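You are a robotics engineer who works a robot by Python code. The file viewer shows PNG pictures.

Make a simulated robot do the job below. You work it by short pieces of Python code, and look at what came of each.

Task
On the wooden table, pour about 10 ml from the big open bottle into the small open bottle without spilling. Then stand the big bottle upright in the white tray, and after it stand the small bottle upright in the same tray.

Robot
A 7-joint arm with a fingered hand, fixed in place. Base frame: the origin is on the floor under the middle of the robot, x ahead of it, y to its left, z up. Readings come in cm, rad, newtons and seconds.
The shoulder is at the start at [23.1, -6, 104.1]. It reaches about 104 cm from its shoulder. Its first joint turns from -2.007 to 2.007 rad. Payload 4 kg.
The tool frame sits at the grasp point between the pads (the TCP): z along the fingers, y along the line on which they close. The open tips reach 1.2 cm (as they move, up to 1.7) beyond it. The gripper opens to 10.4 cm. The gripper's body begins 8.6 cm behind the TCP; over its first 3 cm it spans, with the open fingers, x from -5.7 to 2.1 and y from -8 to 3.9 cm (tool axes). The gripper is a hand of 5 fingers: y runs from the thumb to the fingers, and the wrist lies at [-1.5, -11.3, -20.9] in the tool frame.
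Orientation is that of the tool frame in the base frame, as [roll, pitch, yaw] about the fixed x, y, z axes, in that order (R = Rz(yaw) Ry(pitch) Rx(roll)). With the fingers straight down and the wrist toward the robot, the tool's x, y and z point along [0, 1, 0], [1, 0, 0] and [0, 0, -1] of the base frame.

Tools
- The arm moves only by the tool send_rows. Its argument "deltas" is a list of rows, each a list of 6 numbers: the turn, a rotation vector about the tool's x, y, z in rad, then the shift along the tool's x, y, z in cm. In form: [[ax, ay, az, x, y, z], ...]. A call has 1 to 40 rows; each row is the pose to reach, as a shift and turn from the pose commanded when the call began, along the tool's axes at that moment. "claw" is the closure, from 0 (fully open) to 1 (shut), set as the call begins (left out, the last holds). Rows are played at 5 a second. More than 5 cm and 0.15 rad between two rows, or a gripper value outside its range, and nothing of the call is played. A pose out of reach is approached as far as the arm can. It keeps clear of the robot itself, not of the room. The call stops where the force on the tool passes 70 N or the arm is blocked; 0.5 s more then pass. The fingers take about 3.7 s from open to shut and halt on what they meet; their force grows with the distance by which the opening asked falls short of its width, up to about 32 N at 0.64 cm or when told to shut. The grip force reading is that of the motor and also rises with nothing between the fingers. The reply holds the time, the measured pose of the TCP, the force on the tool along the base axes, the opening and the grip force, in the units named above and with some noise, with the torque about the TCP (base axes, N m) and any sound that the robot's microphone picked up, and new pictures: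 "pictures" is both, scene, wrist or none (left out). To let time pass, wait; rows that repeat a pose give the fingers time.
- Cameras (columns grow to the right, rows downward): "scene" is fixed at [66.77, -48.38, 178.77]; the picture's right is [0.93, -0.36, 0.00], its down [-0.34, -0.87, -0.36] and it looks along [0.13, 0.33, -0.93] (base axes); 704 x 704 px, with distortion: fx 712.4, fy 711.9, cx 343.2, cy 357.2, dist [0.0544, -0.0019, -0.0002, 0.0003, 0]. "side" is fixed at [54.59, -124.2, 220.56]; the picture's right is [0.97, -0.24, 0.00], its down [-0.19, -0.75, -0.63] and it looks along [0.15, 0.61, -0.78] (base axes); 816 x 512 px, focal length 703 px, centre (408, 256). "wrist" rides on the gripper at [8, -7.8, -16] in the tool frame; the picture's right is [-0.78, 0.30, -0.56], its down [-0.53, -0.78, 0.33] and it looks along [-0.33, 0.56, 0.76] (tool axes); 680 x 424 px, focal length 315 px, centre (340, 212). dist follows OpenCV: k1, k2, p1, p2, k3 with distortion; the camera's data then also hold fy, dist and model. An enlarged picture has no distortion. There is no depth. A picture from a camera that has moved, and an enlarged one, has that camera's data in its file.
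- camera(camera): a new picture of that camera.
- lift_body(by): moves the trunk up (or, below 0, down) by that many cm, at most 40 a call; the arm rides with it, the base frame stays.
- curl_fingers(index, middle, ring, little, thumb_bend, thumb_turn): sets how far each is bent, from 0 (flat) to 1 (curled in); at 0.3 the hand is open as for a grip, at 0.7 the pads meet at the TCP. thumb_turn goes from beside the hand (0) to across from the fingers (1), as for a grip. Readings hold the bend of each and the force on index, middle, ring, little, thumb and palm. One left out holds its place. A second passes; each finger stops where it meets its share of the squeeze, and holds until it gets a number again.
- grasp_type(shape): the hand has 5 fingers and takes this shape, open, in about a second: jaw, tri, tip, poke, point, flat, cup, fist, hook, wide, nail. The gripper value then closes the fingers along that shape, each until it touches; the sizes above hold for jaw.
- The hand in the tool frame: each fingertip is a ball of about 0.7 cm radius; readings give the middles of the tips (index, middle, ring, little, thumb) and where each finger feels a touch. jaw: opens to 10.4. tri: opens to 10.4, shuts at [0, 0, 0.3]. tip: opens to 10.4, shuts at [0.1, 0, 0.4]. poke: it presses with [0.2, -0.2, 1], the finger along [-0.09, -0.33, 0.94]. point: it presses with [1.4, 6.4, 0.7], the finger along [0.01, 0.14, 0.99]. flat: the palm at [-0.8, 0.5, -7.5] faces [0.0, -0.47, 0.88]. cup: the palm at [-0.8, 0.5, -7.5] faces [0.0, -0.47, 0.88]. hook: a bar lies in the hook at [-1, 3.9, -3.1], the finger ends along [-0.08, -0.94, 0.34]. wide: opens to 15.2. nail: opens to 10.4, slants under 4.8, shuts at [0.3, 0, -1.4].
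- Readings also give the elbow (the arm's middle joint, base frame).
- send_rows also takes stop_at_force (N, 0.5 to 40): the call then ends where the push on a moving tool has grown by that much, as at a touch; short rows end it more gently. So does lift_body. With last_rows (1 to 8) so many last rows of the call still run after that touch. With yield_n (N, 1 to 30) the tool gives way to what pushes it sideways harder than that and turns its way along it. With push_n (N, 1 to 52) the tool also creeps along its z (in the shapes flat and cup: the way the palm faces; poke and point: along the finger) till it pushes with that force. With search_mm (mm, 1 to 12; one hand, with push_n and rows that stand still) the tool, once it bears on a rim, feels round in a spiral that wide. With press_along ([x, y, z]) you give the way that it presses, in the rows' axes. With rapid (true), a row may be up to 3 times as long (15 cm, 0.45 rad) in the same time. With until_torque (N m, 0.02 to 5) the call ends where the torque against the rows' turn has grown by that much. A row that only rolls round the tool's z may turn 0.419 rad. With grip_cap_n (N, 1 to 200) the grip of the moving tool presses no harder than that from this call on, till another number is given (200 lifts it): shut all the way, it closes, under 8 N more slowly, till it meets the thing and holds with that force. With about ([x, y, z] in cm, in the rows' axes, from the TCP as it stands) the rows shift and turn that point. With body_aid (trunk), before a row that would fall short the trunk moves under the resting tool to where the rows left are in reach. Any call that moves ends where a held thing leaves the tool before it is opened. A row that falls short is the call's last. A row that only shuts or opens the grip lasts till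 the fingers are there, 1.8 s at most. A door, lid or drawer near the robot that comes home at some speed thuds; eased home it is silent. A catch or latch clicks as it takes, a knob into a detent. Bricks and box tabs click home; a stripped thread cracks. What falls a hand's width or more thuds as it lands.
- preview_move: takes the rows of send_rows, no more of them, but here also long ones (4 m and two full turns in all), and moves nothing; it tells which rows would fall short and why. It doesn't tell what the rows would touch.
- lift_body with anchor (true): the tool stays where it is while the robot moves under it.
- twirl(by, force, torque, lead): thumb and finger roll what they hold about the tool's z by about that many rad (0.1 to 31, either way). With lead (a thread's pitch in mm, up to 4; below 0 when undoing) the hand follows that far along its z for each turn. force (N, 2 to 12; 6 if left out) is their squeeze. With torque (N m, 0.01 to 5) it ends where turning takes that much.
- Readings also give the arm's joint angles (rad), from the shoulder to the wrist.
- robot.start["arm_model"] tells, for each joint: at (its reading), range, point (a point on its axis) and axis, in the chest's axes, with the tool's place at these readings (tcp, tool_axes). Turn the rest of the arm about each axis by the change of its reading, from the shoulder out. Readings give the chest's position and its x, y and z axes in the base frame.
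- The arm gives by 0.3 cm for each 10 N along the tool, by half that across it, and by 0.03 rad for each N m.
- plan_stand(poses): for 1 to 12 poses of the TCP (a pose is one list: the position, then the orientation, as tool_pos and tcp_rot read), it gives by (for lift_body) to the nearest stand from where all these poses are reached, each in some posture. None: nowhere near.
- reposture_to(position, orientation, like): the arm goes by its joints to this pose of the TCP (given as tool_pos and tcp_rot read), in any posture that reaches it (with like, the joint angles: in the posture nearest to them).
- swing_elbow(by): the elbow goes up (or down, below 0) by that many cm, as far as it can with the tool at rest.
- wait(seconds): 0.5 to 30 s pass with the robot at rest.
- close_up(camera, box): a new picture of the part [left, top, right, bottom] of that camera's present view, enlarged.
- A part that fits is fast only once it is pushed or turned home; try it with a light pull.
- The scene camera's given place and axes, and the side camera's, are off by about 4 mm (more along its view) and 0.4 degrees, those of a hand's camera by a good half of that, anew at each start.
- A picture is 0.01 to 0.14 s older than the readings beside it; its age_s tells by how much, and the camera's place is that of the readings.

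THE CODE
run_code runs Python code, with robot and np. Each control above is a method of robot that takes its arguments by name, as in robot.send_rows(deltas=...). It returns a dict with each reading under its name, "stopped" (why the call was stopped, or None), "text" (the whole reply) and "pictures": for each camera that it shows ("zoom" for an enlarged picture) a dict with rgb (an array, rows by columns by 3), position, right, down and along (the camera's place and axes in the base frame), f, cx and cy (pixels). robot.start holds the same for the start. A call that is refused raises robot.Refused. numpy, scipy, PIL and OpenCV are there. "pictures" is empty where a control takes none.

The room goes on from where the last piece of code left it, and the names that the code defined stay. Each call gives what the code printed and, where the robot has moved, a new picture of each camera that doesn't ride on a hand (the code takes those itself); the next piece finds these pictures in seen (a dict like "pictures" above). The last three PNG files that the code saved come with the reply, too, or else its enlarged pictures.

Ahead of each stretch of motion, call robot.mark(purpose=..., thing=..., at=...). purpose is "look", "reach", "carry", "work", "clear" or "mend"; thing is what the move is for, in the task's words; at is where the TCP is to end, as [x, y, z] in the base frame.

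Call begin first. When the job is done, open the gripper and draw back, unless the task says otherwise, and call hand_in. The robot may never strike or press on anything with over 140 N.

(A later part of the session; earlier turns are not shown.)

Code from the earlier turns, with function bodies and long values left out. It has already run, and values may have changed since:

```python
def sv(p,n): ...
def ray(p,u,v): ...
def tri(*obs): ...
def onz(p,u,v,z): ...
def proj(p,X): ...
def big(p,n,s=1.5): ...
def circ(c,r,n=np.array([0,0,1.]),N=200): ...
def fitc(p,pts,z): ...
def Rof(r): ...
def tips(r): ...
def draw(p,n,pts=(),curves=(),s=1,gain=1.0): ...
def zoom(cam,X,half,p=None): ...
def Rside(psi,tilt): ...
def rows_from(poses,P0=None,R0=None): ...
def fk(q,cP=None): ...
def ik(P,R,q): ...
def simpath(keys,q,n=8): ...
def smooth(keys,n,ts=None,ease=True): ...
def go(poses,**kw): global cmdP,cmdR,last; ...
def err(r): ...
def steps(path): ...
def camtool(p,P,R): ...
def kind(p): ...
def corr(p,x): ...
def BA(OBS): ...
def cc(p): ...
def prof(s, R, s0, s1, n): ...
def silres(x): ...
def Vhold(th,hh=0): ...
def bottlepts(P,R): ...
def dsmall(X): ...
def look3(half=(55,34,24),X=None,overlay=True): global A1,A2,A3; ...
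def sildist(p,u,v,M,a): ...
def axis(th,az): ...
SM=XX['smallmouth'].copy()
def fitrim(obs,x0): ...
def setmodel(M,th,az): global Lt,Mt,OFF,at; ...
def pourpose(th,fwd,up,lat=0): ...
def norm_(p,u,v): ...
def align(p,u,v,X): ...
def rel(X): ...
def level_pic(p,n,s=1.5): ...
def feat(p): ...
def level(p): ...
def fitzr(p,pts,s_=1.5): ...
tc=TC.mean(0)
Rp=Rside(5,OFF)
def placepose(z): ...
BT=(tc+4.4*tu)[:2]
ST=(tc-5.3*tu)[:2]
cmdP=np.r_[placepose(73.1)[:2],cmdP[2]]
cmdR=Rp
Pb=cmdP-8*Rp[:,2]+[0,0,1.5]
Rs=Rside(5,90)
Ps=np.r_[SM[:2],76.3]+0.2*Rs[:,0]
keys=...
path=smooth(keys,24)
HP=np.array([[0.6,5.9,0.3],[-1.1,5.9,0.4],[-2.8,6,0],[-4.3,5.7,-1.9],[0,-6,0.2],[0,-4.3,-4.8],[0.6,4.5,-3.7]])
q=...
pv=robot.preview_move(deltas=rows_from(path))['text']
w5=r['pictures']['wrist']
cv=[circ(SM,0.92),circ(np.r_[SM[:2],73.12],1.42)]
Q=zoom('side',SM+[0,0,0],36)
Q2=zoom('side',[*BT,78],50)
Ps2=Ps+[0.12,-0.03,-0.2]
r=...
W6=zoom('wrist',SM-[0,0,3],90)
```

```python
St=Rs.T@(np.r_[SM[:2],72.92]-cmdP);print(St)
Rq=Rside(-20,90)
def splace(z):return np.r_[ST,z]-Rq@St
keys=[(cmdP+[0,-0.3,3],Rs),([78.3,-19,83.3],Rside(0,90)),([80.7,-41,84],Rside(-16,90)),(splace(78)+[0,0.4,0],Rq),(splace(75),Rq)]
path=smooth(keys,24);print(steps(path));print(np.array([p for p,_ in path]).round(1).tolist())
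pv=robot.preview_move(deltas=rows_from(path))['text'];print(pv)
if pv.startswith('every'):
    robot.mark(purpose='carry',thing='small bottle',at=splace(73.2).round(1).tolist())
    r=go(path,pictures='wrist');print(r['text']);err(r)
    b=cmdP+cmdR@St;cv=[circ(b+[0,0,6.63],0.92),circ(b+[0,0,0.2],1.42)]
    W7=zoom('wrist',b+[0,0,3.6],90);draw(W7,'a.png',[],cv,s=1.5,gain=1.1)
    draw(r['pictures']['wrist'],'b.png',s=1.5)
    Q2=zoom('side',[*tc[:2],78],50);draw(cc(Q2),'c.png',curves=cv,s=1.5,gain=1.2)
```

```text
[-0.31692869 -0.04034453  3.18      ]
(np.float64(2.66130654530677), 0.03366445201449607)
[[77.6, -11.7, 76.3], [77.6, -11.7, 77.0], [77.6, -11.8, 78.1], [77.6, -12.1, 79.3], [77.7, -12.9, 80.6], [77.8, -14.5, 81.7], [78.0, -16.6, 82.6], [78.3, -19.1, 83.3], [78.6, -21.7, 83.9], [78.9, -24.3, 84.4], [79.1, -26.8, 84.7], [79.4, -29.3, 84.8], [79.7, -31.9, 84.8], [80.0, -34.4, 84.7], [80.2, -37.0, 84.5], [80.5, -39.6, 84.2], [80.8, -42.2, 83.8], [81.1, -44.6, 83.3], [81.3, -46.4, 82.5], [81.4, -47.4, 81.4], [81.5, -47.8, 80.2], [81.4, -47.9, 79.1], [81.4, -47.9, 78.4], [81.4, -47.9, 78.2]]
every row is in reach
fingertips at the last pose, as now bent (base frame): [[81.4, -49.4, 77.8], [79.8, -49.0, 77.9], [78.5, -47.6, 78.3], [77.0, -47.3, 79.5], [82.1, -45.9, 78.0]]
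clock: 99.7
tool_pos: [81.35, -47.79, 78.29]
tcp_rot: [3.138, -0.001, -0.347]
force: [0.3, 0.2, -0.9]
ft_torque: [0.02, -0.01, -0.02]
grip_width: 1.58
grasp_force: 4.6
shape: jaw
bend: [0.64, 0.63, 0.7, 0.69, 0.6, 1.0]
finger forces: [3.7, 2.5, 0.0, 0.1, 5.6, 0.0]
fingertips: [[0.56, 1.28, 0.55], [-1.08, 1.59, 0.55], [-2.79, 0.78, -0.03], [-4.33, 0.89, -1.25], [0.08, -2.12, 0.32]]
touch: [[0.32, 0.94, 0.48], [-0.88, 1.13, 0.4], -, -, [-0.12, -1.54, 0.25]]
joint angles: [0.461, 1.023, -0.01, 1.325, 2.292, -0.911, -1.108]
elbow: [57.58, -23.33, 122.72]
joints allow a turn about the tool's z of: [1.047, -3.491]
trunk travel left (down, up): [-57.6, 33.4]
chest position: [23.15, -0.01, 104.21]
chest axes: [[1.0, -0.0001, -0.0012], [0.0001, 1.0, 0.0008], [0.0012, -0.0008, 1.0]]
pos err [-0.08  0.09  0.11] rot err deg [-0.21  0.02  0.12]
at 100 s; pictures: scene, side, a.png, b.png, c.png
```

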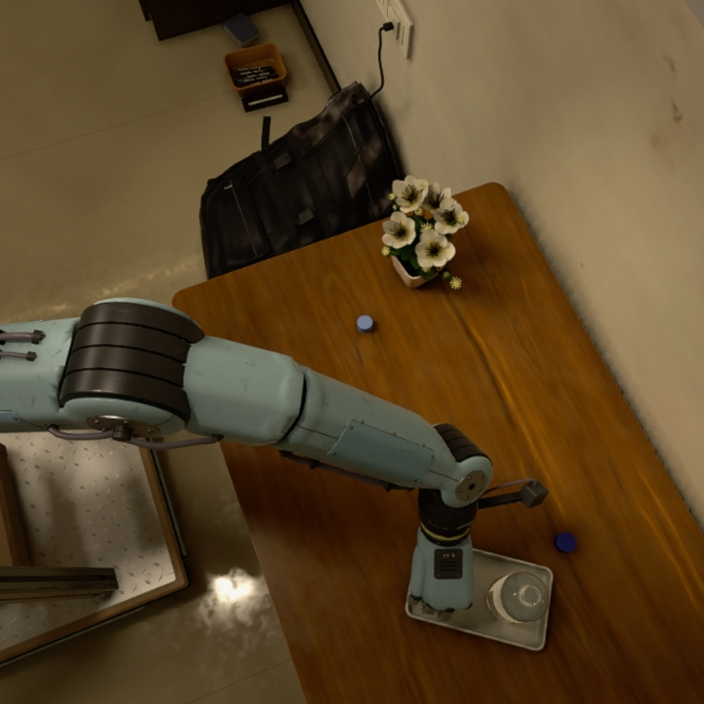

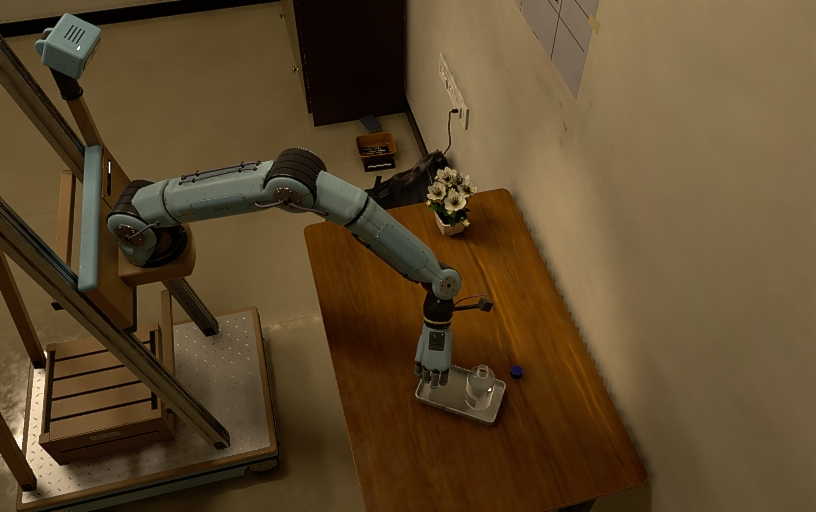

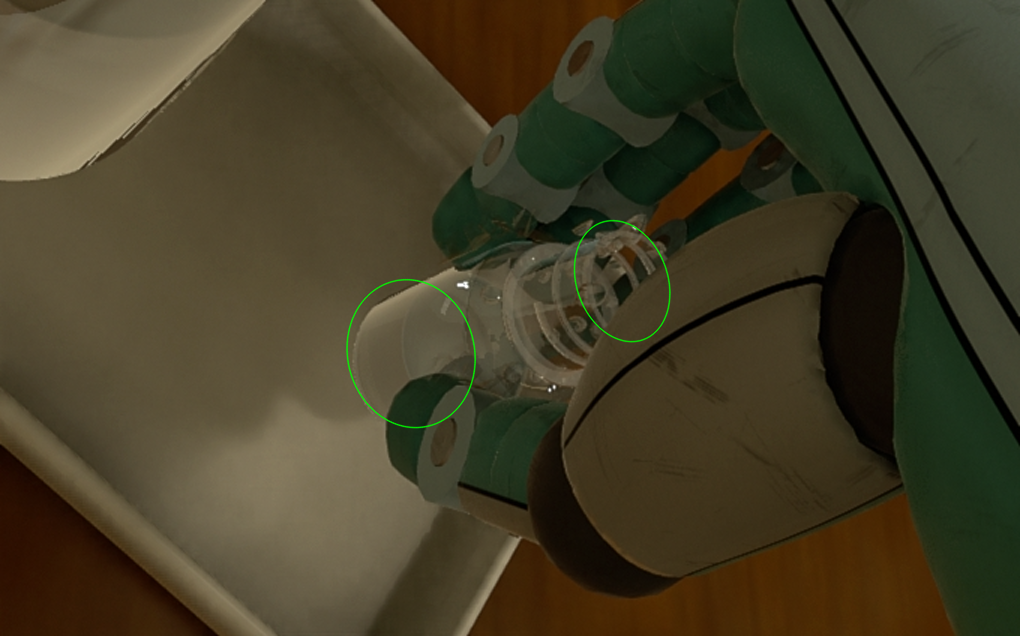

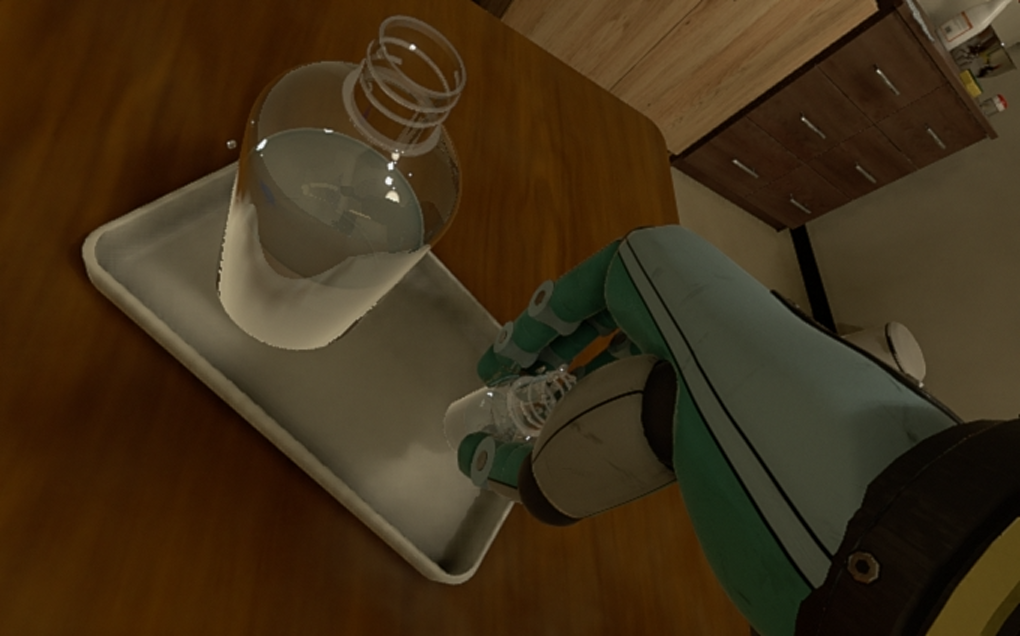

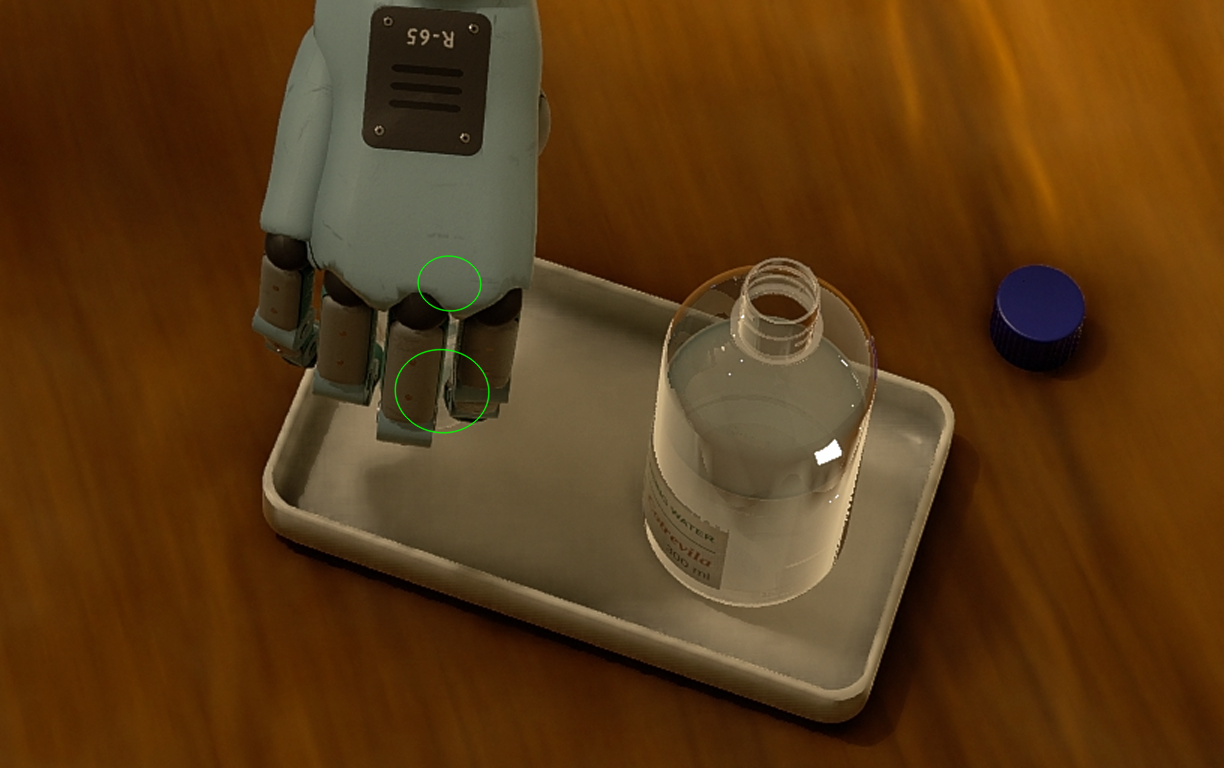

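```python
zs=[74.6,74.2,73.9,73.65,73.5,73.4,73.3,73.2,73.1,73.0,72.9,72.8]
r=go([(splace(z),Rq) for z in zs],stop_at_force=2.0,pictures='wrist');print(r['text'])
print('base z',(cmdP+cmdR@St).round(2))
b=cmdP+cmdR@St
W7=zoom('wrist',b+[0,0,3.6],90);draw(W7,'a.png',[],[],s=1.5,gain=1.8)
draw(r['pictures']['wrist'],'b.png',s=1.5,gain=1.4)
```

```text
STOPPED stopped in row 9: the force on the tool changed by as much as was asked; the commanded pose now lies on the row's line, as far along as the tool got
clock: 102.1
tool_pos: [81.3, -47.89, 76.62]
tcp_rot: [3.138, 0.001, -0.347]
force: [0.3, 0.5, 0.4]
ft_torque: [0.01, -0.02, -0.02]
grip_width: 1.58
grasp_force: 4.3
shape: jaw
bend: [0.65, 0.63, 0.7, 0.69, 0.6, 1.0]
finger forces: [3.8, 2.5, 0.0, 0.0, 5.9, 0.0]
fingertips: [[0.56, 1.28, 0.55], [-1.05, 1.61, 0.43], [-2.79, 0.78, -0.03], [-4.33, 0.89, -1.25], [0.08, -2.12, 0.32]]
touch: [[0.36, 0.84, 0.49], [-0.86, 1.06, 0.34], -, -, [-0.18, -1.58, 0.37]]
joint angles: [0.452, 1.049, -0.026, 1.318, 2.295, -0.892, -1.098]
elbow: [58.26, -22.77, 121.83]
joints allow a turn about the tool's z of: [1.047, -0.873]
trunk travel left (down, up): [-57.5, 33.5]
chest position: [23.24, -0.09, 103.89]
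chest axes: [[1.0, 0.0, -0.0012], [0.0, 1.0, 0.0008], [0.0012, -0.0008, 1.0]]
stopped in row 9: the force on the tool changed by as much as was asked; the commanded pose now lies on the row's line, as far along as the tool got
base z [ 81.01 -47.75  73.44]
at 102 s; pictures: scene, side, a.png, b.png
```

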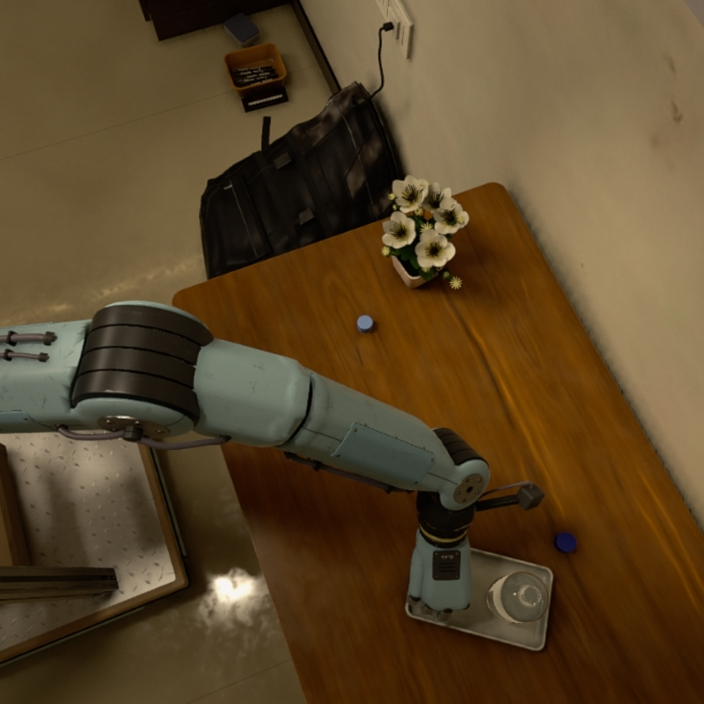

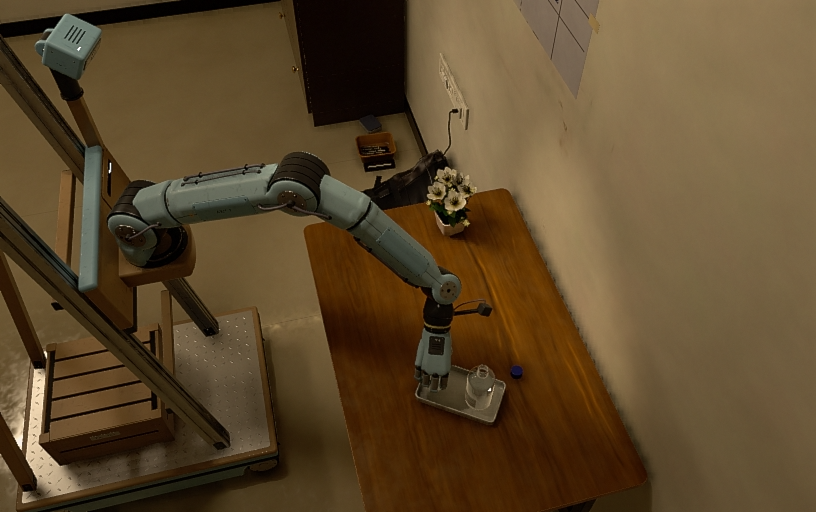

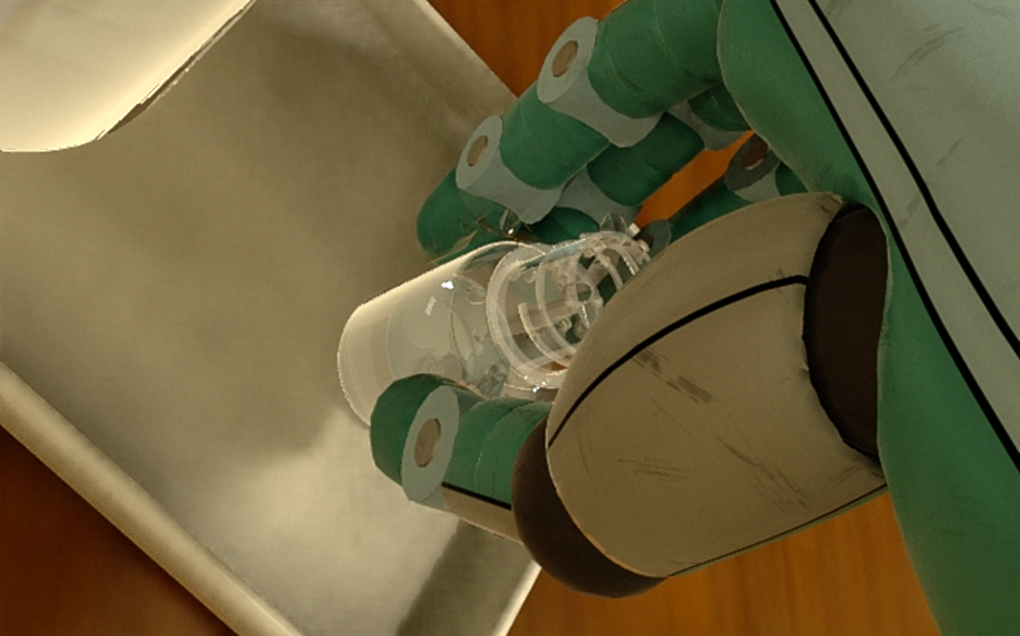

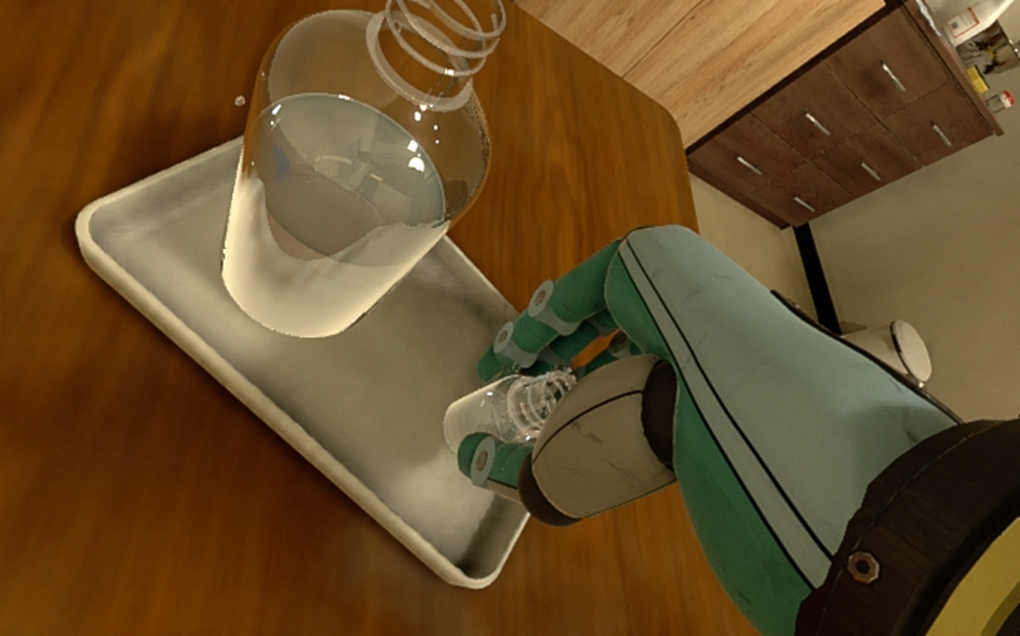

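```python
cmdR=Rq
Pend=cmdP+[-7,7,17]
robot.mark(purpose='clear',thing='small bottle',at=Pend.round(1).tolist())
r=go([(cmdP.copy(),Rq)],claw=0.35);print(r['grip_width'],r['finger forces'],r['force'])
if r['grip_width']>5.5 and max(r['finger forces'])<0.6:
    path=smooth([(cmdP+[0,0,3],Rq),(cmdP+[0,0,6.5],Rq),(Pend,Rq)],12)
    r=go(path,claw=0,pictures='wrist');print(r['text'])
F1=zoom('side',[*tc[:2],77],42);draw(F1,'a.png',s=1.5,gain=1.2)
F2=zoom('scene',[*tc[:2],77],90);draw(F2,'b.png',gain=1.2)
F3=zoom('scene',[*SM[:2],73],50);draw(F3,'c.png',gain=1.5)
```

```text
6.77 [0.0, 0.0, 0.0, 0.1, 0.1, 0.0] [0.1, 0.5, 0.5]
clock: 106.8
tool_pos: [74.44, -40.89, 93.65]
tcp_rot: [3.138, -0.001, -0.347]
force: [-0.5, 0.0, -1.0]
ft_torque: [0.03, 0.04, 0.01]
grip_width: 10.4
grasp_force: 0.1
shape: jaw
bend: [0.3, 0.3, 0.3, 0.3, 0.3, 0.97]
finger forces: [0.0, 0.0, 0.0, 0.1, 0.0, 0.1]
fingertips: [[0.59, 5.96, 0.3], [-1.15, 5.97, 0.46], [-2.71, 5.9, 0.06], [-4.35, 5.73, -1.84], [-0.05, -5.91, 0.15]]
joint angles: [0.419, 0.613, 0.009, 1.679, 2.323, -0.983, -1.119]
elbow: [48.11, -16.93, 136.6]
joints allow a turn about the tool's z of: [4.538, -1.92]
trunk travel left (down, up): [-57.5, 33.5]
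chest position: [23.22, -0.08, 103.91]
chest axes: [[1.0, 0.0, -0.001], [0.0, 1.0, 0.0006], [0.001, -0.0006, 1.0]]
at 107 s; pictures: scene, side, a.png, b.png, c.png
```

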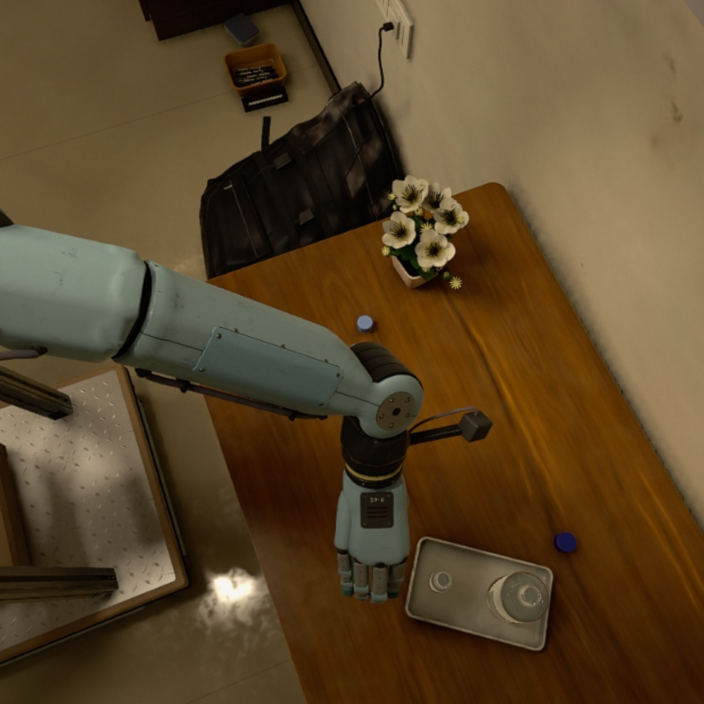

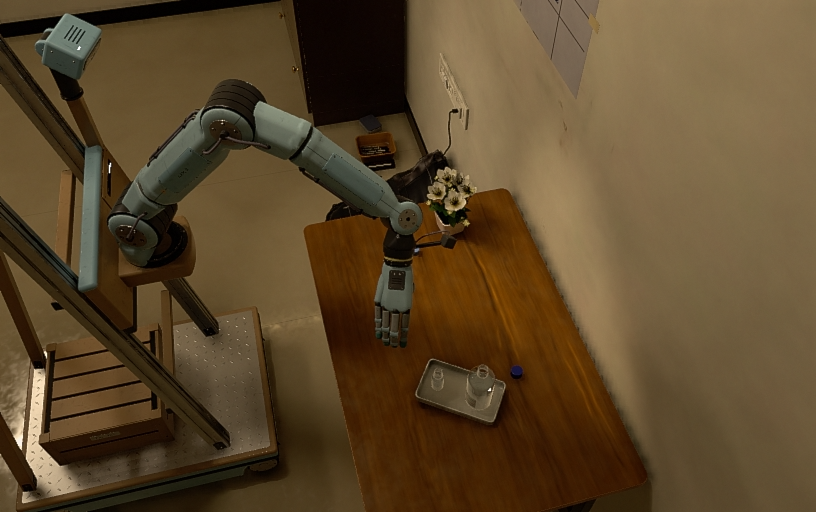

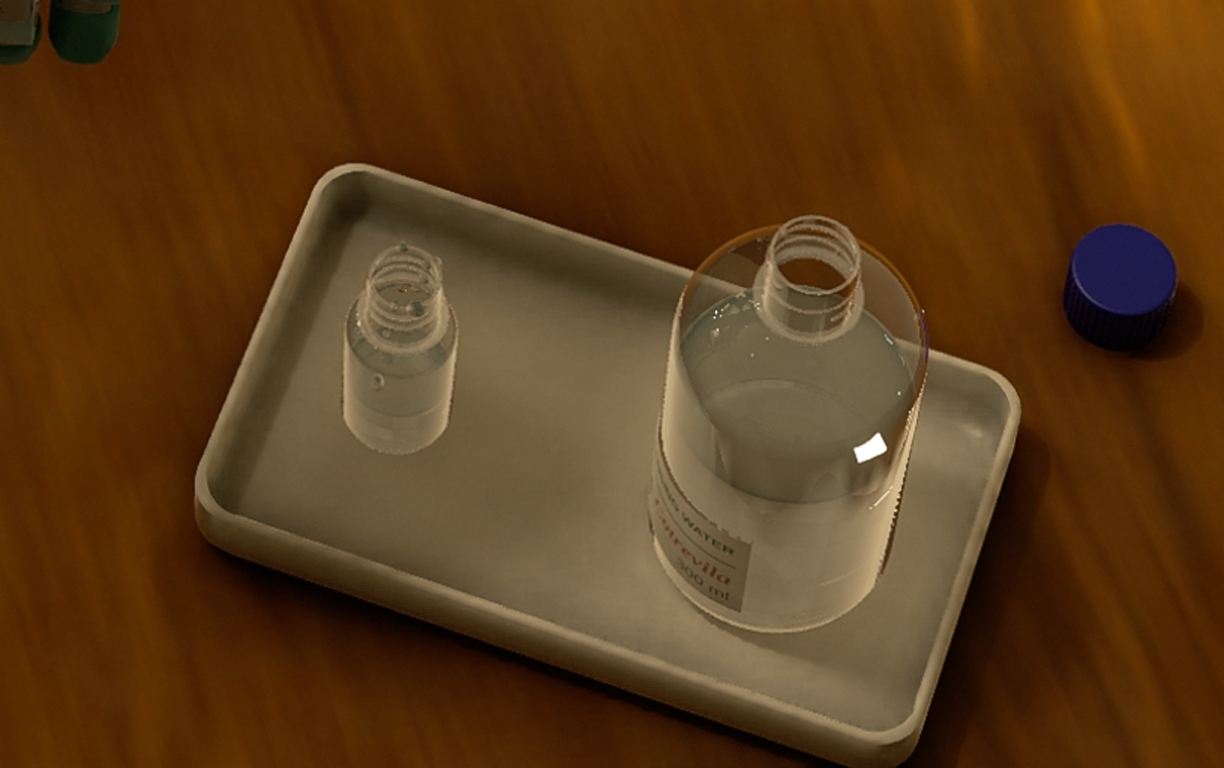

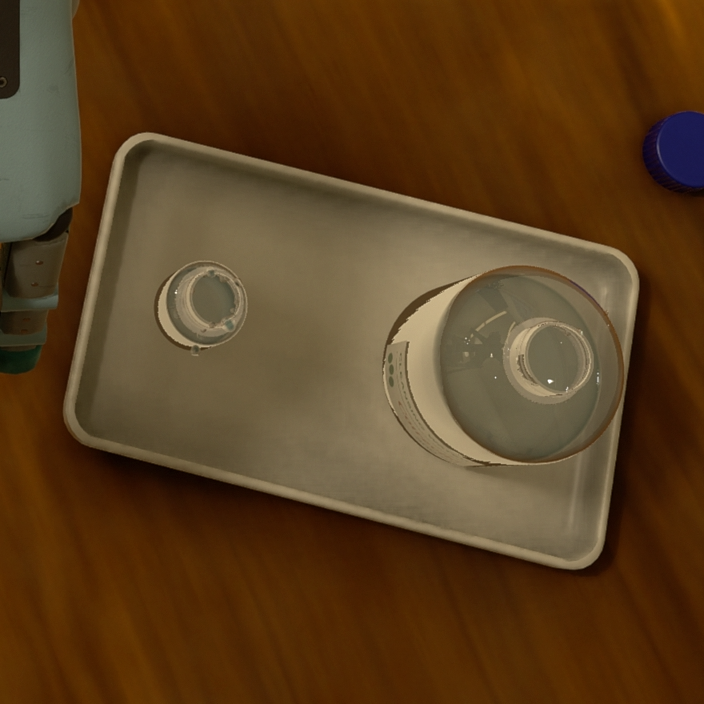

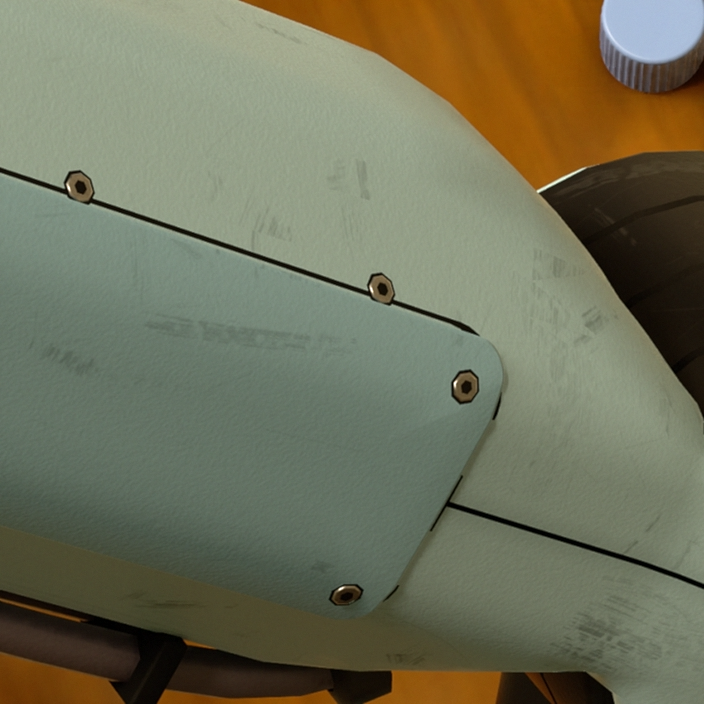

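Request:
hand_in()

```text
Handed in.
```

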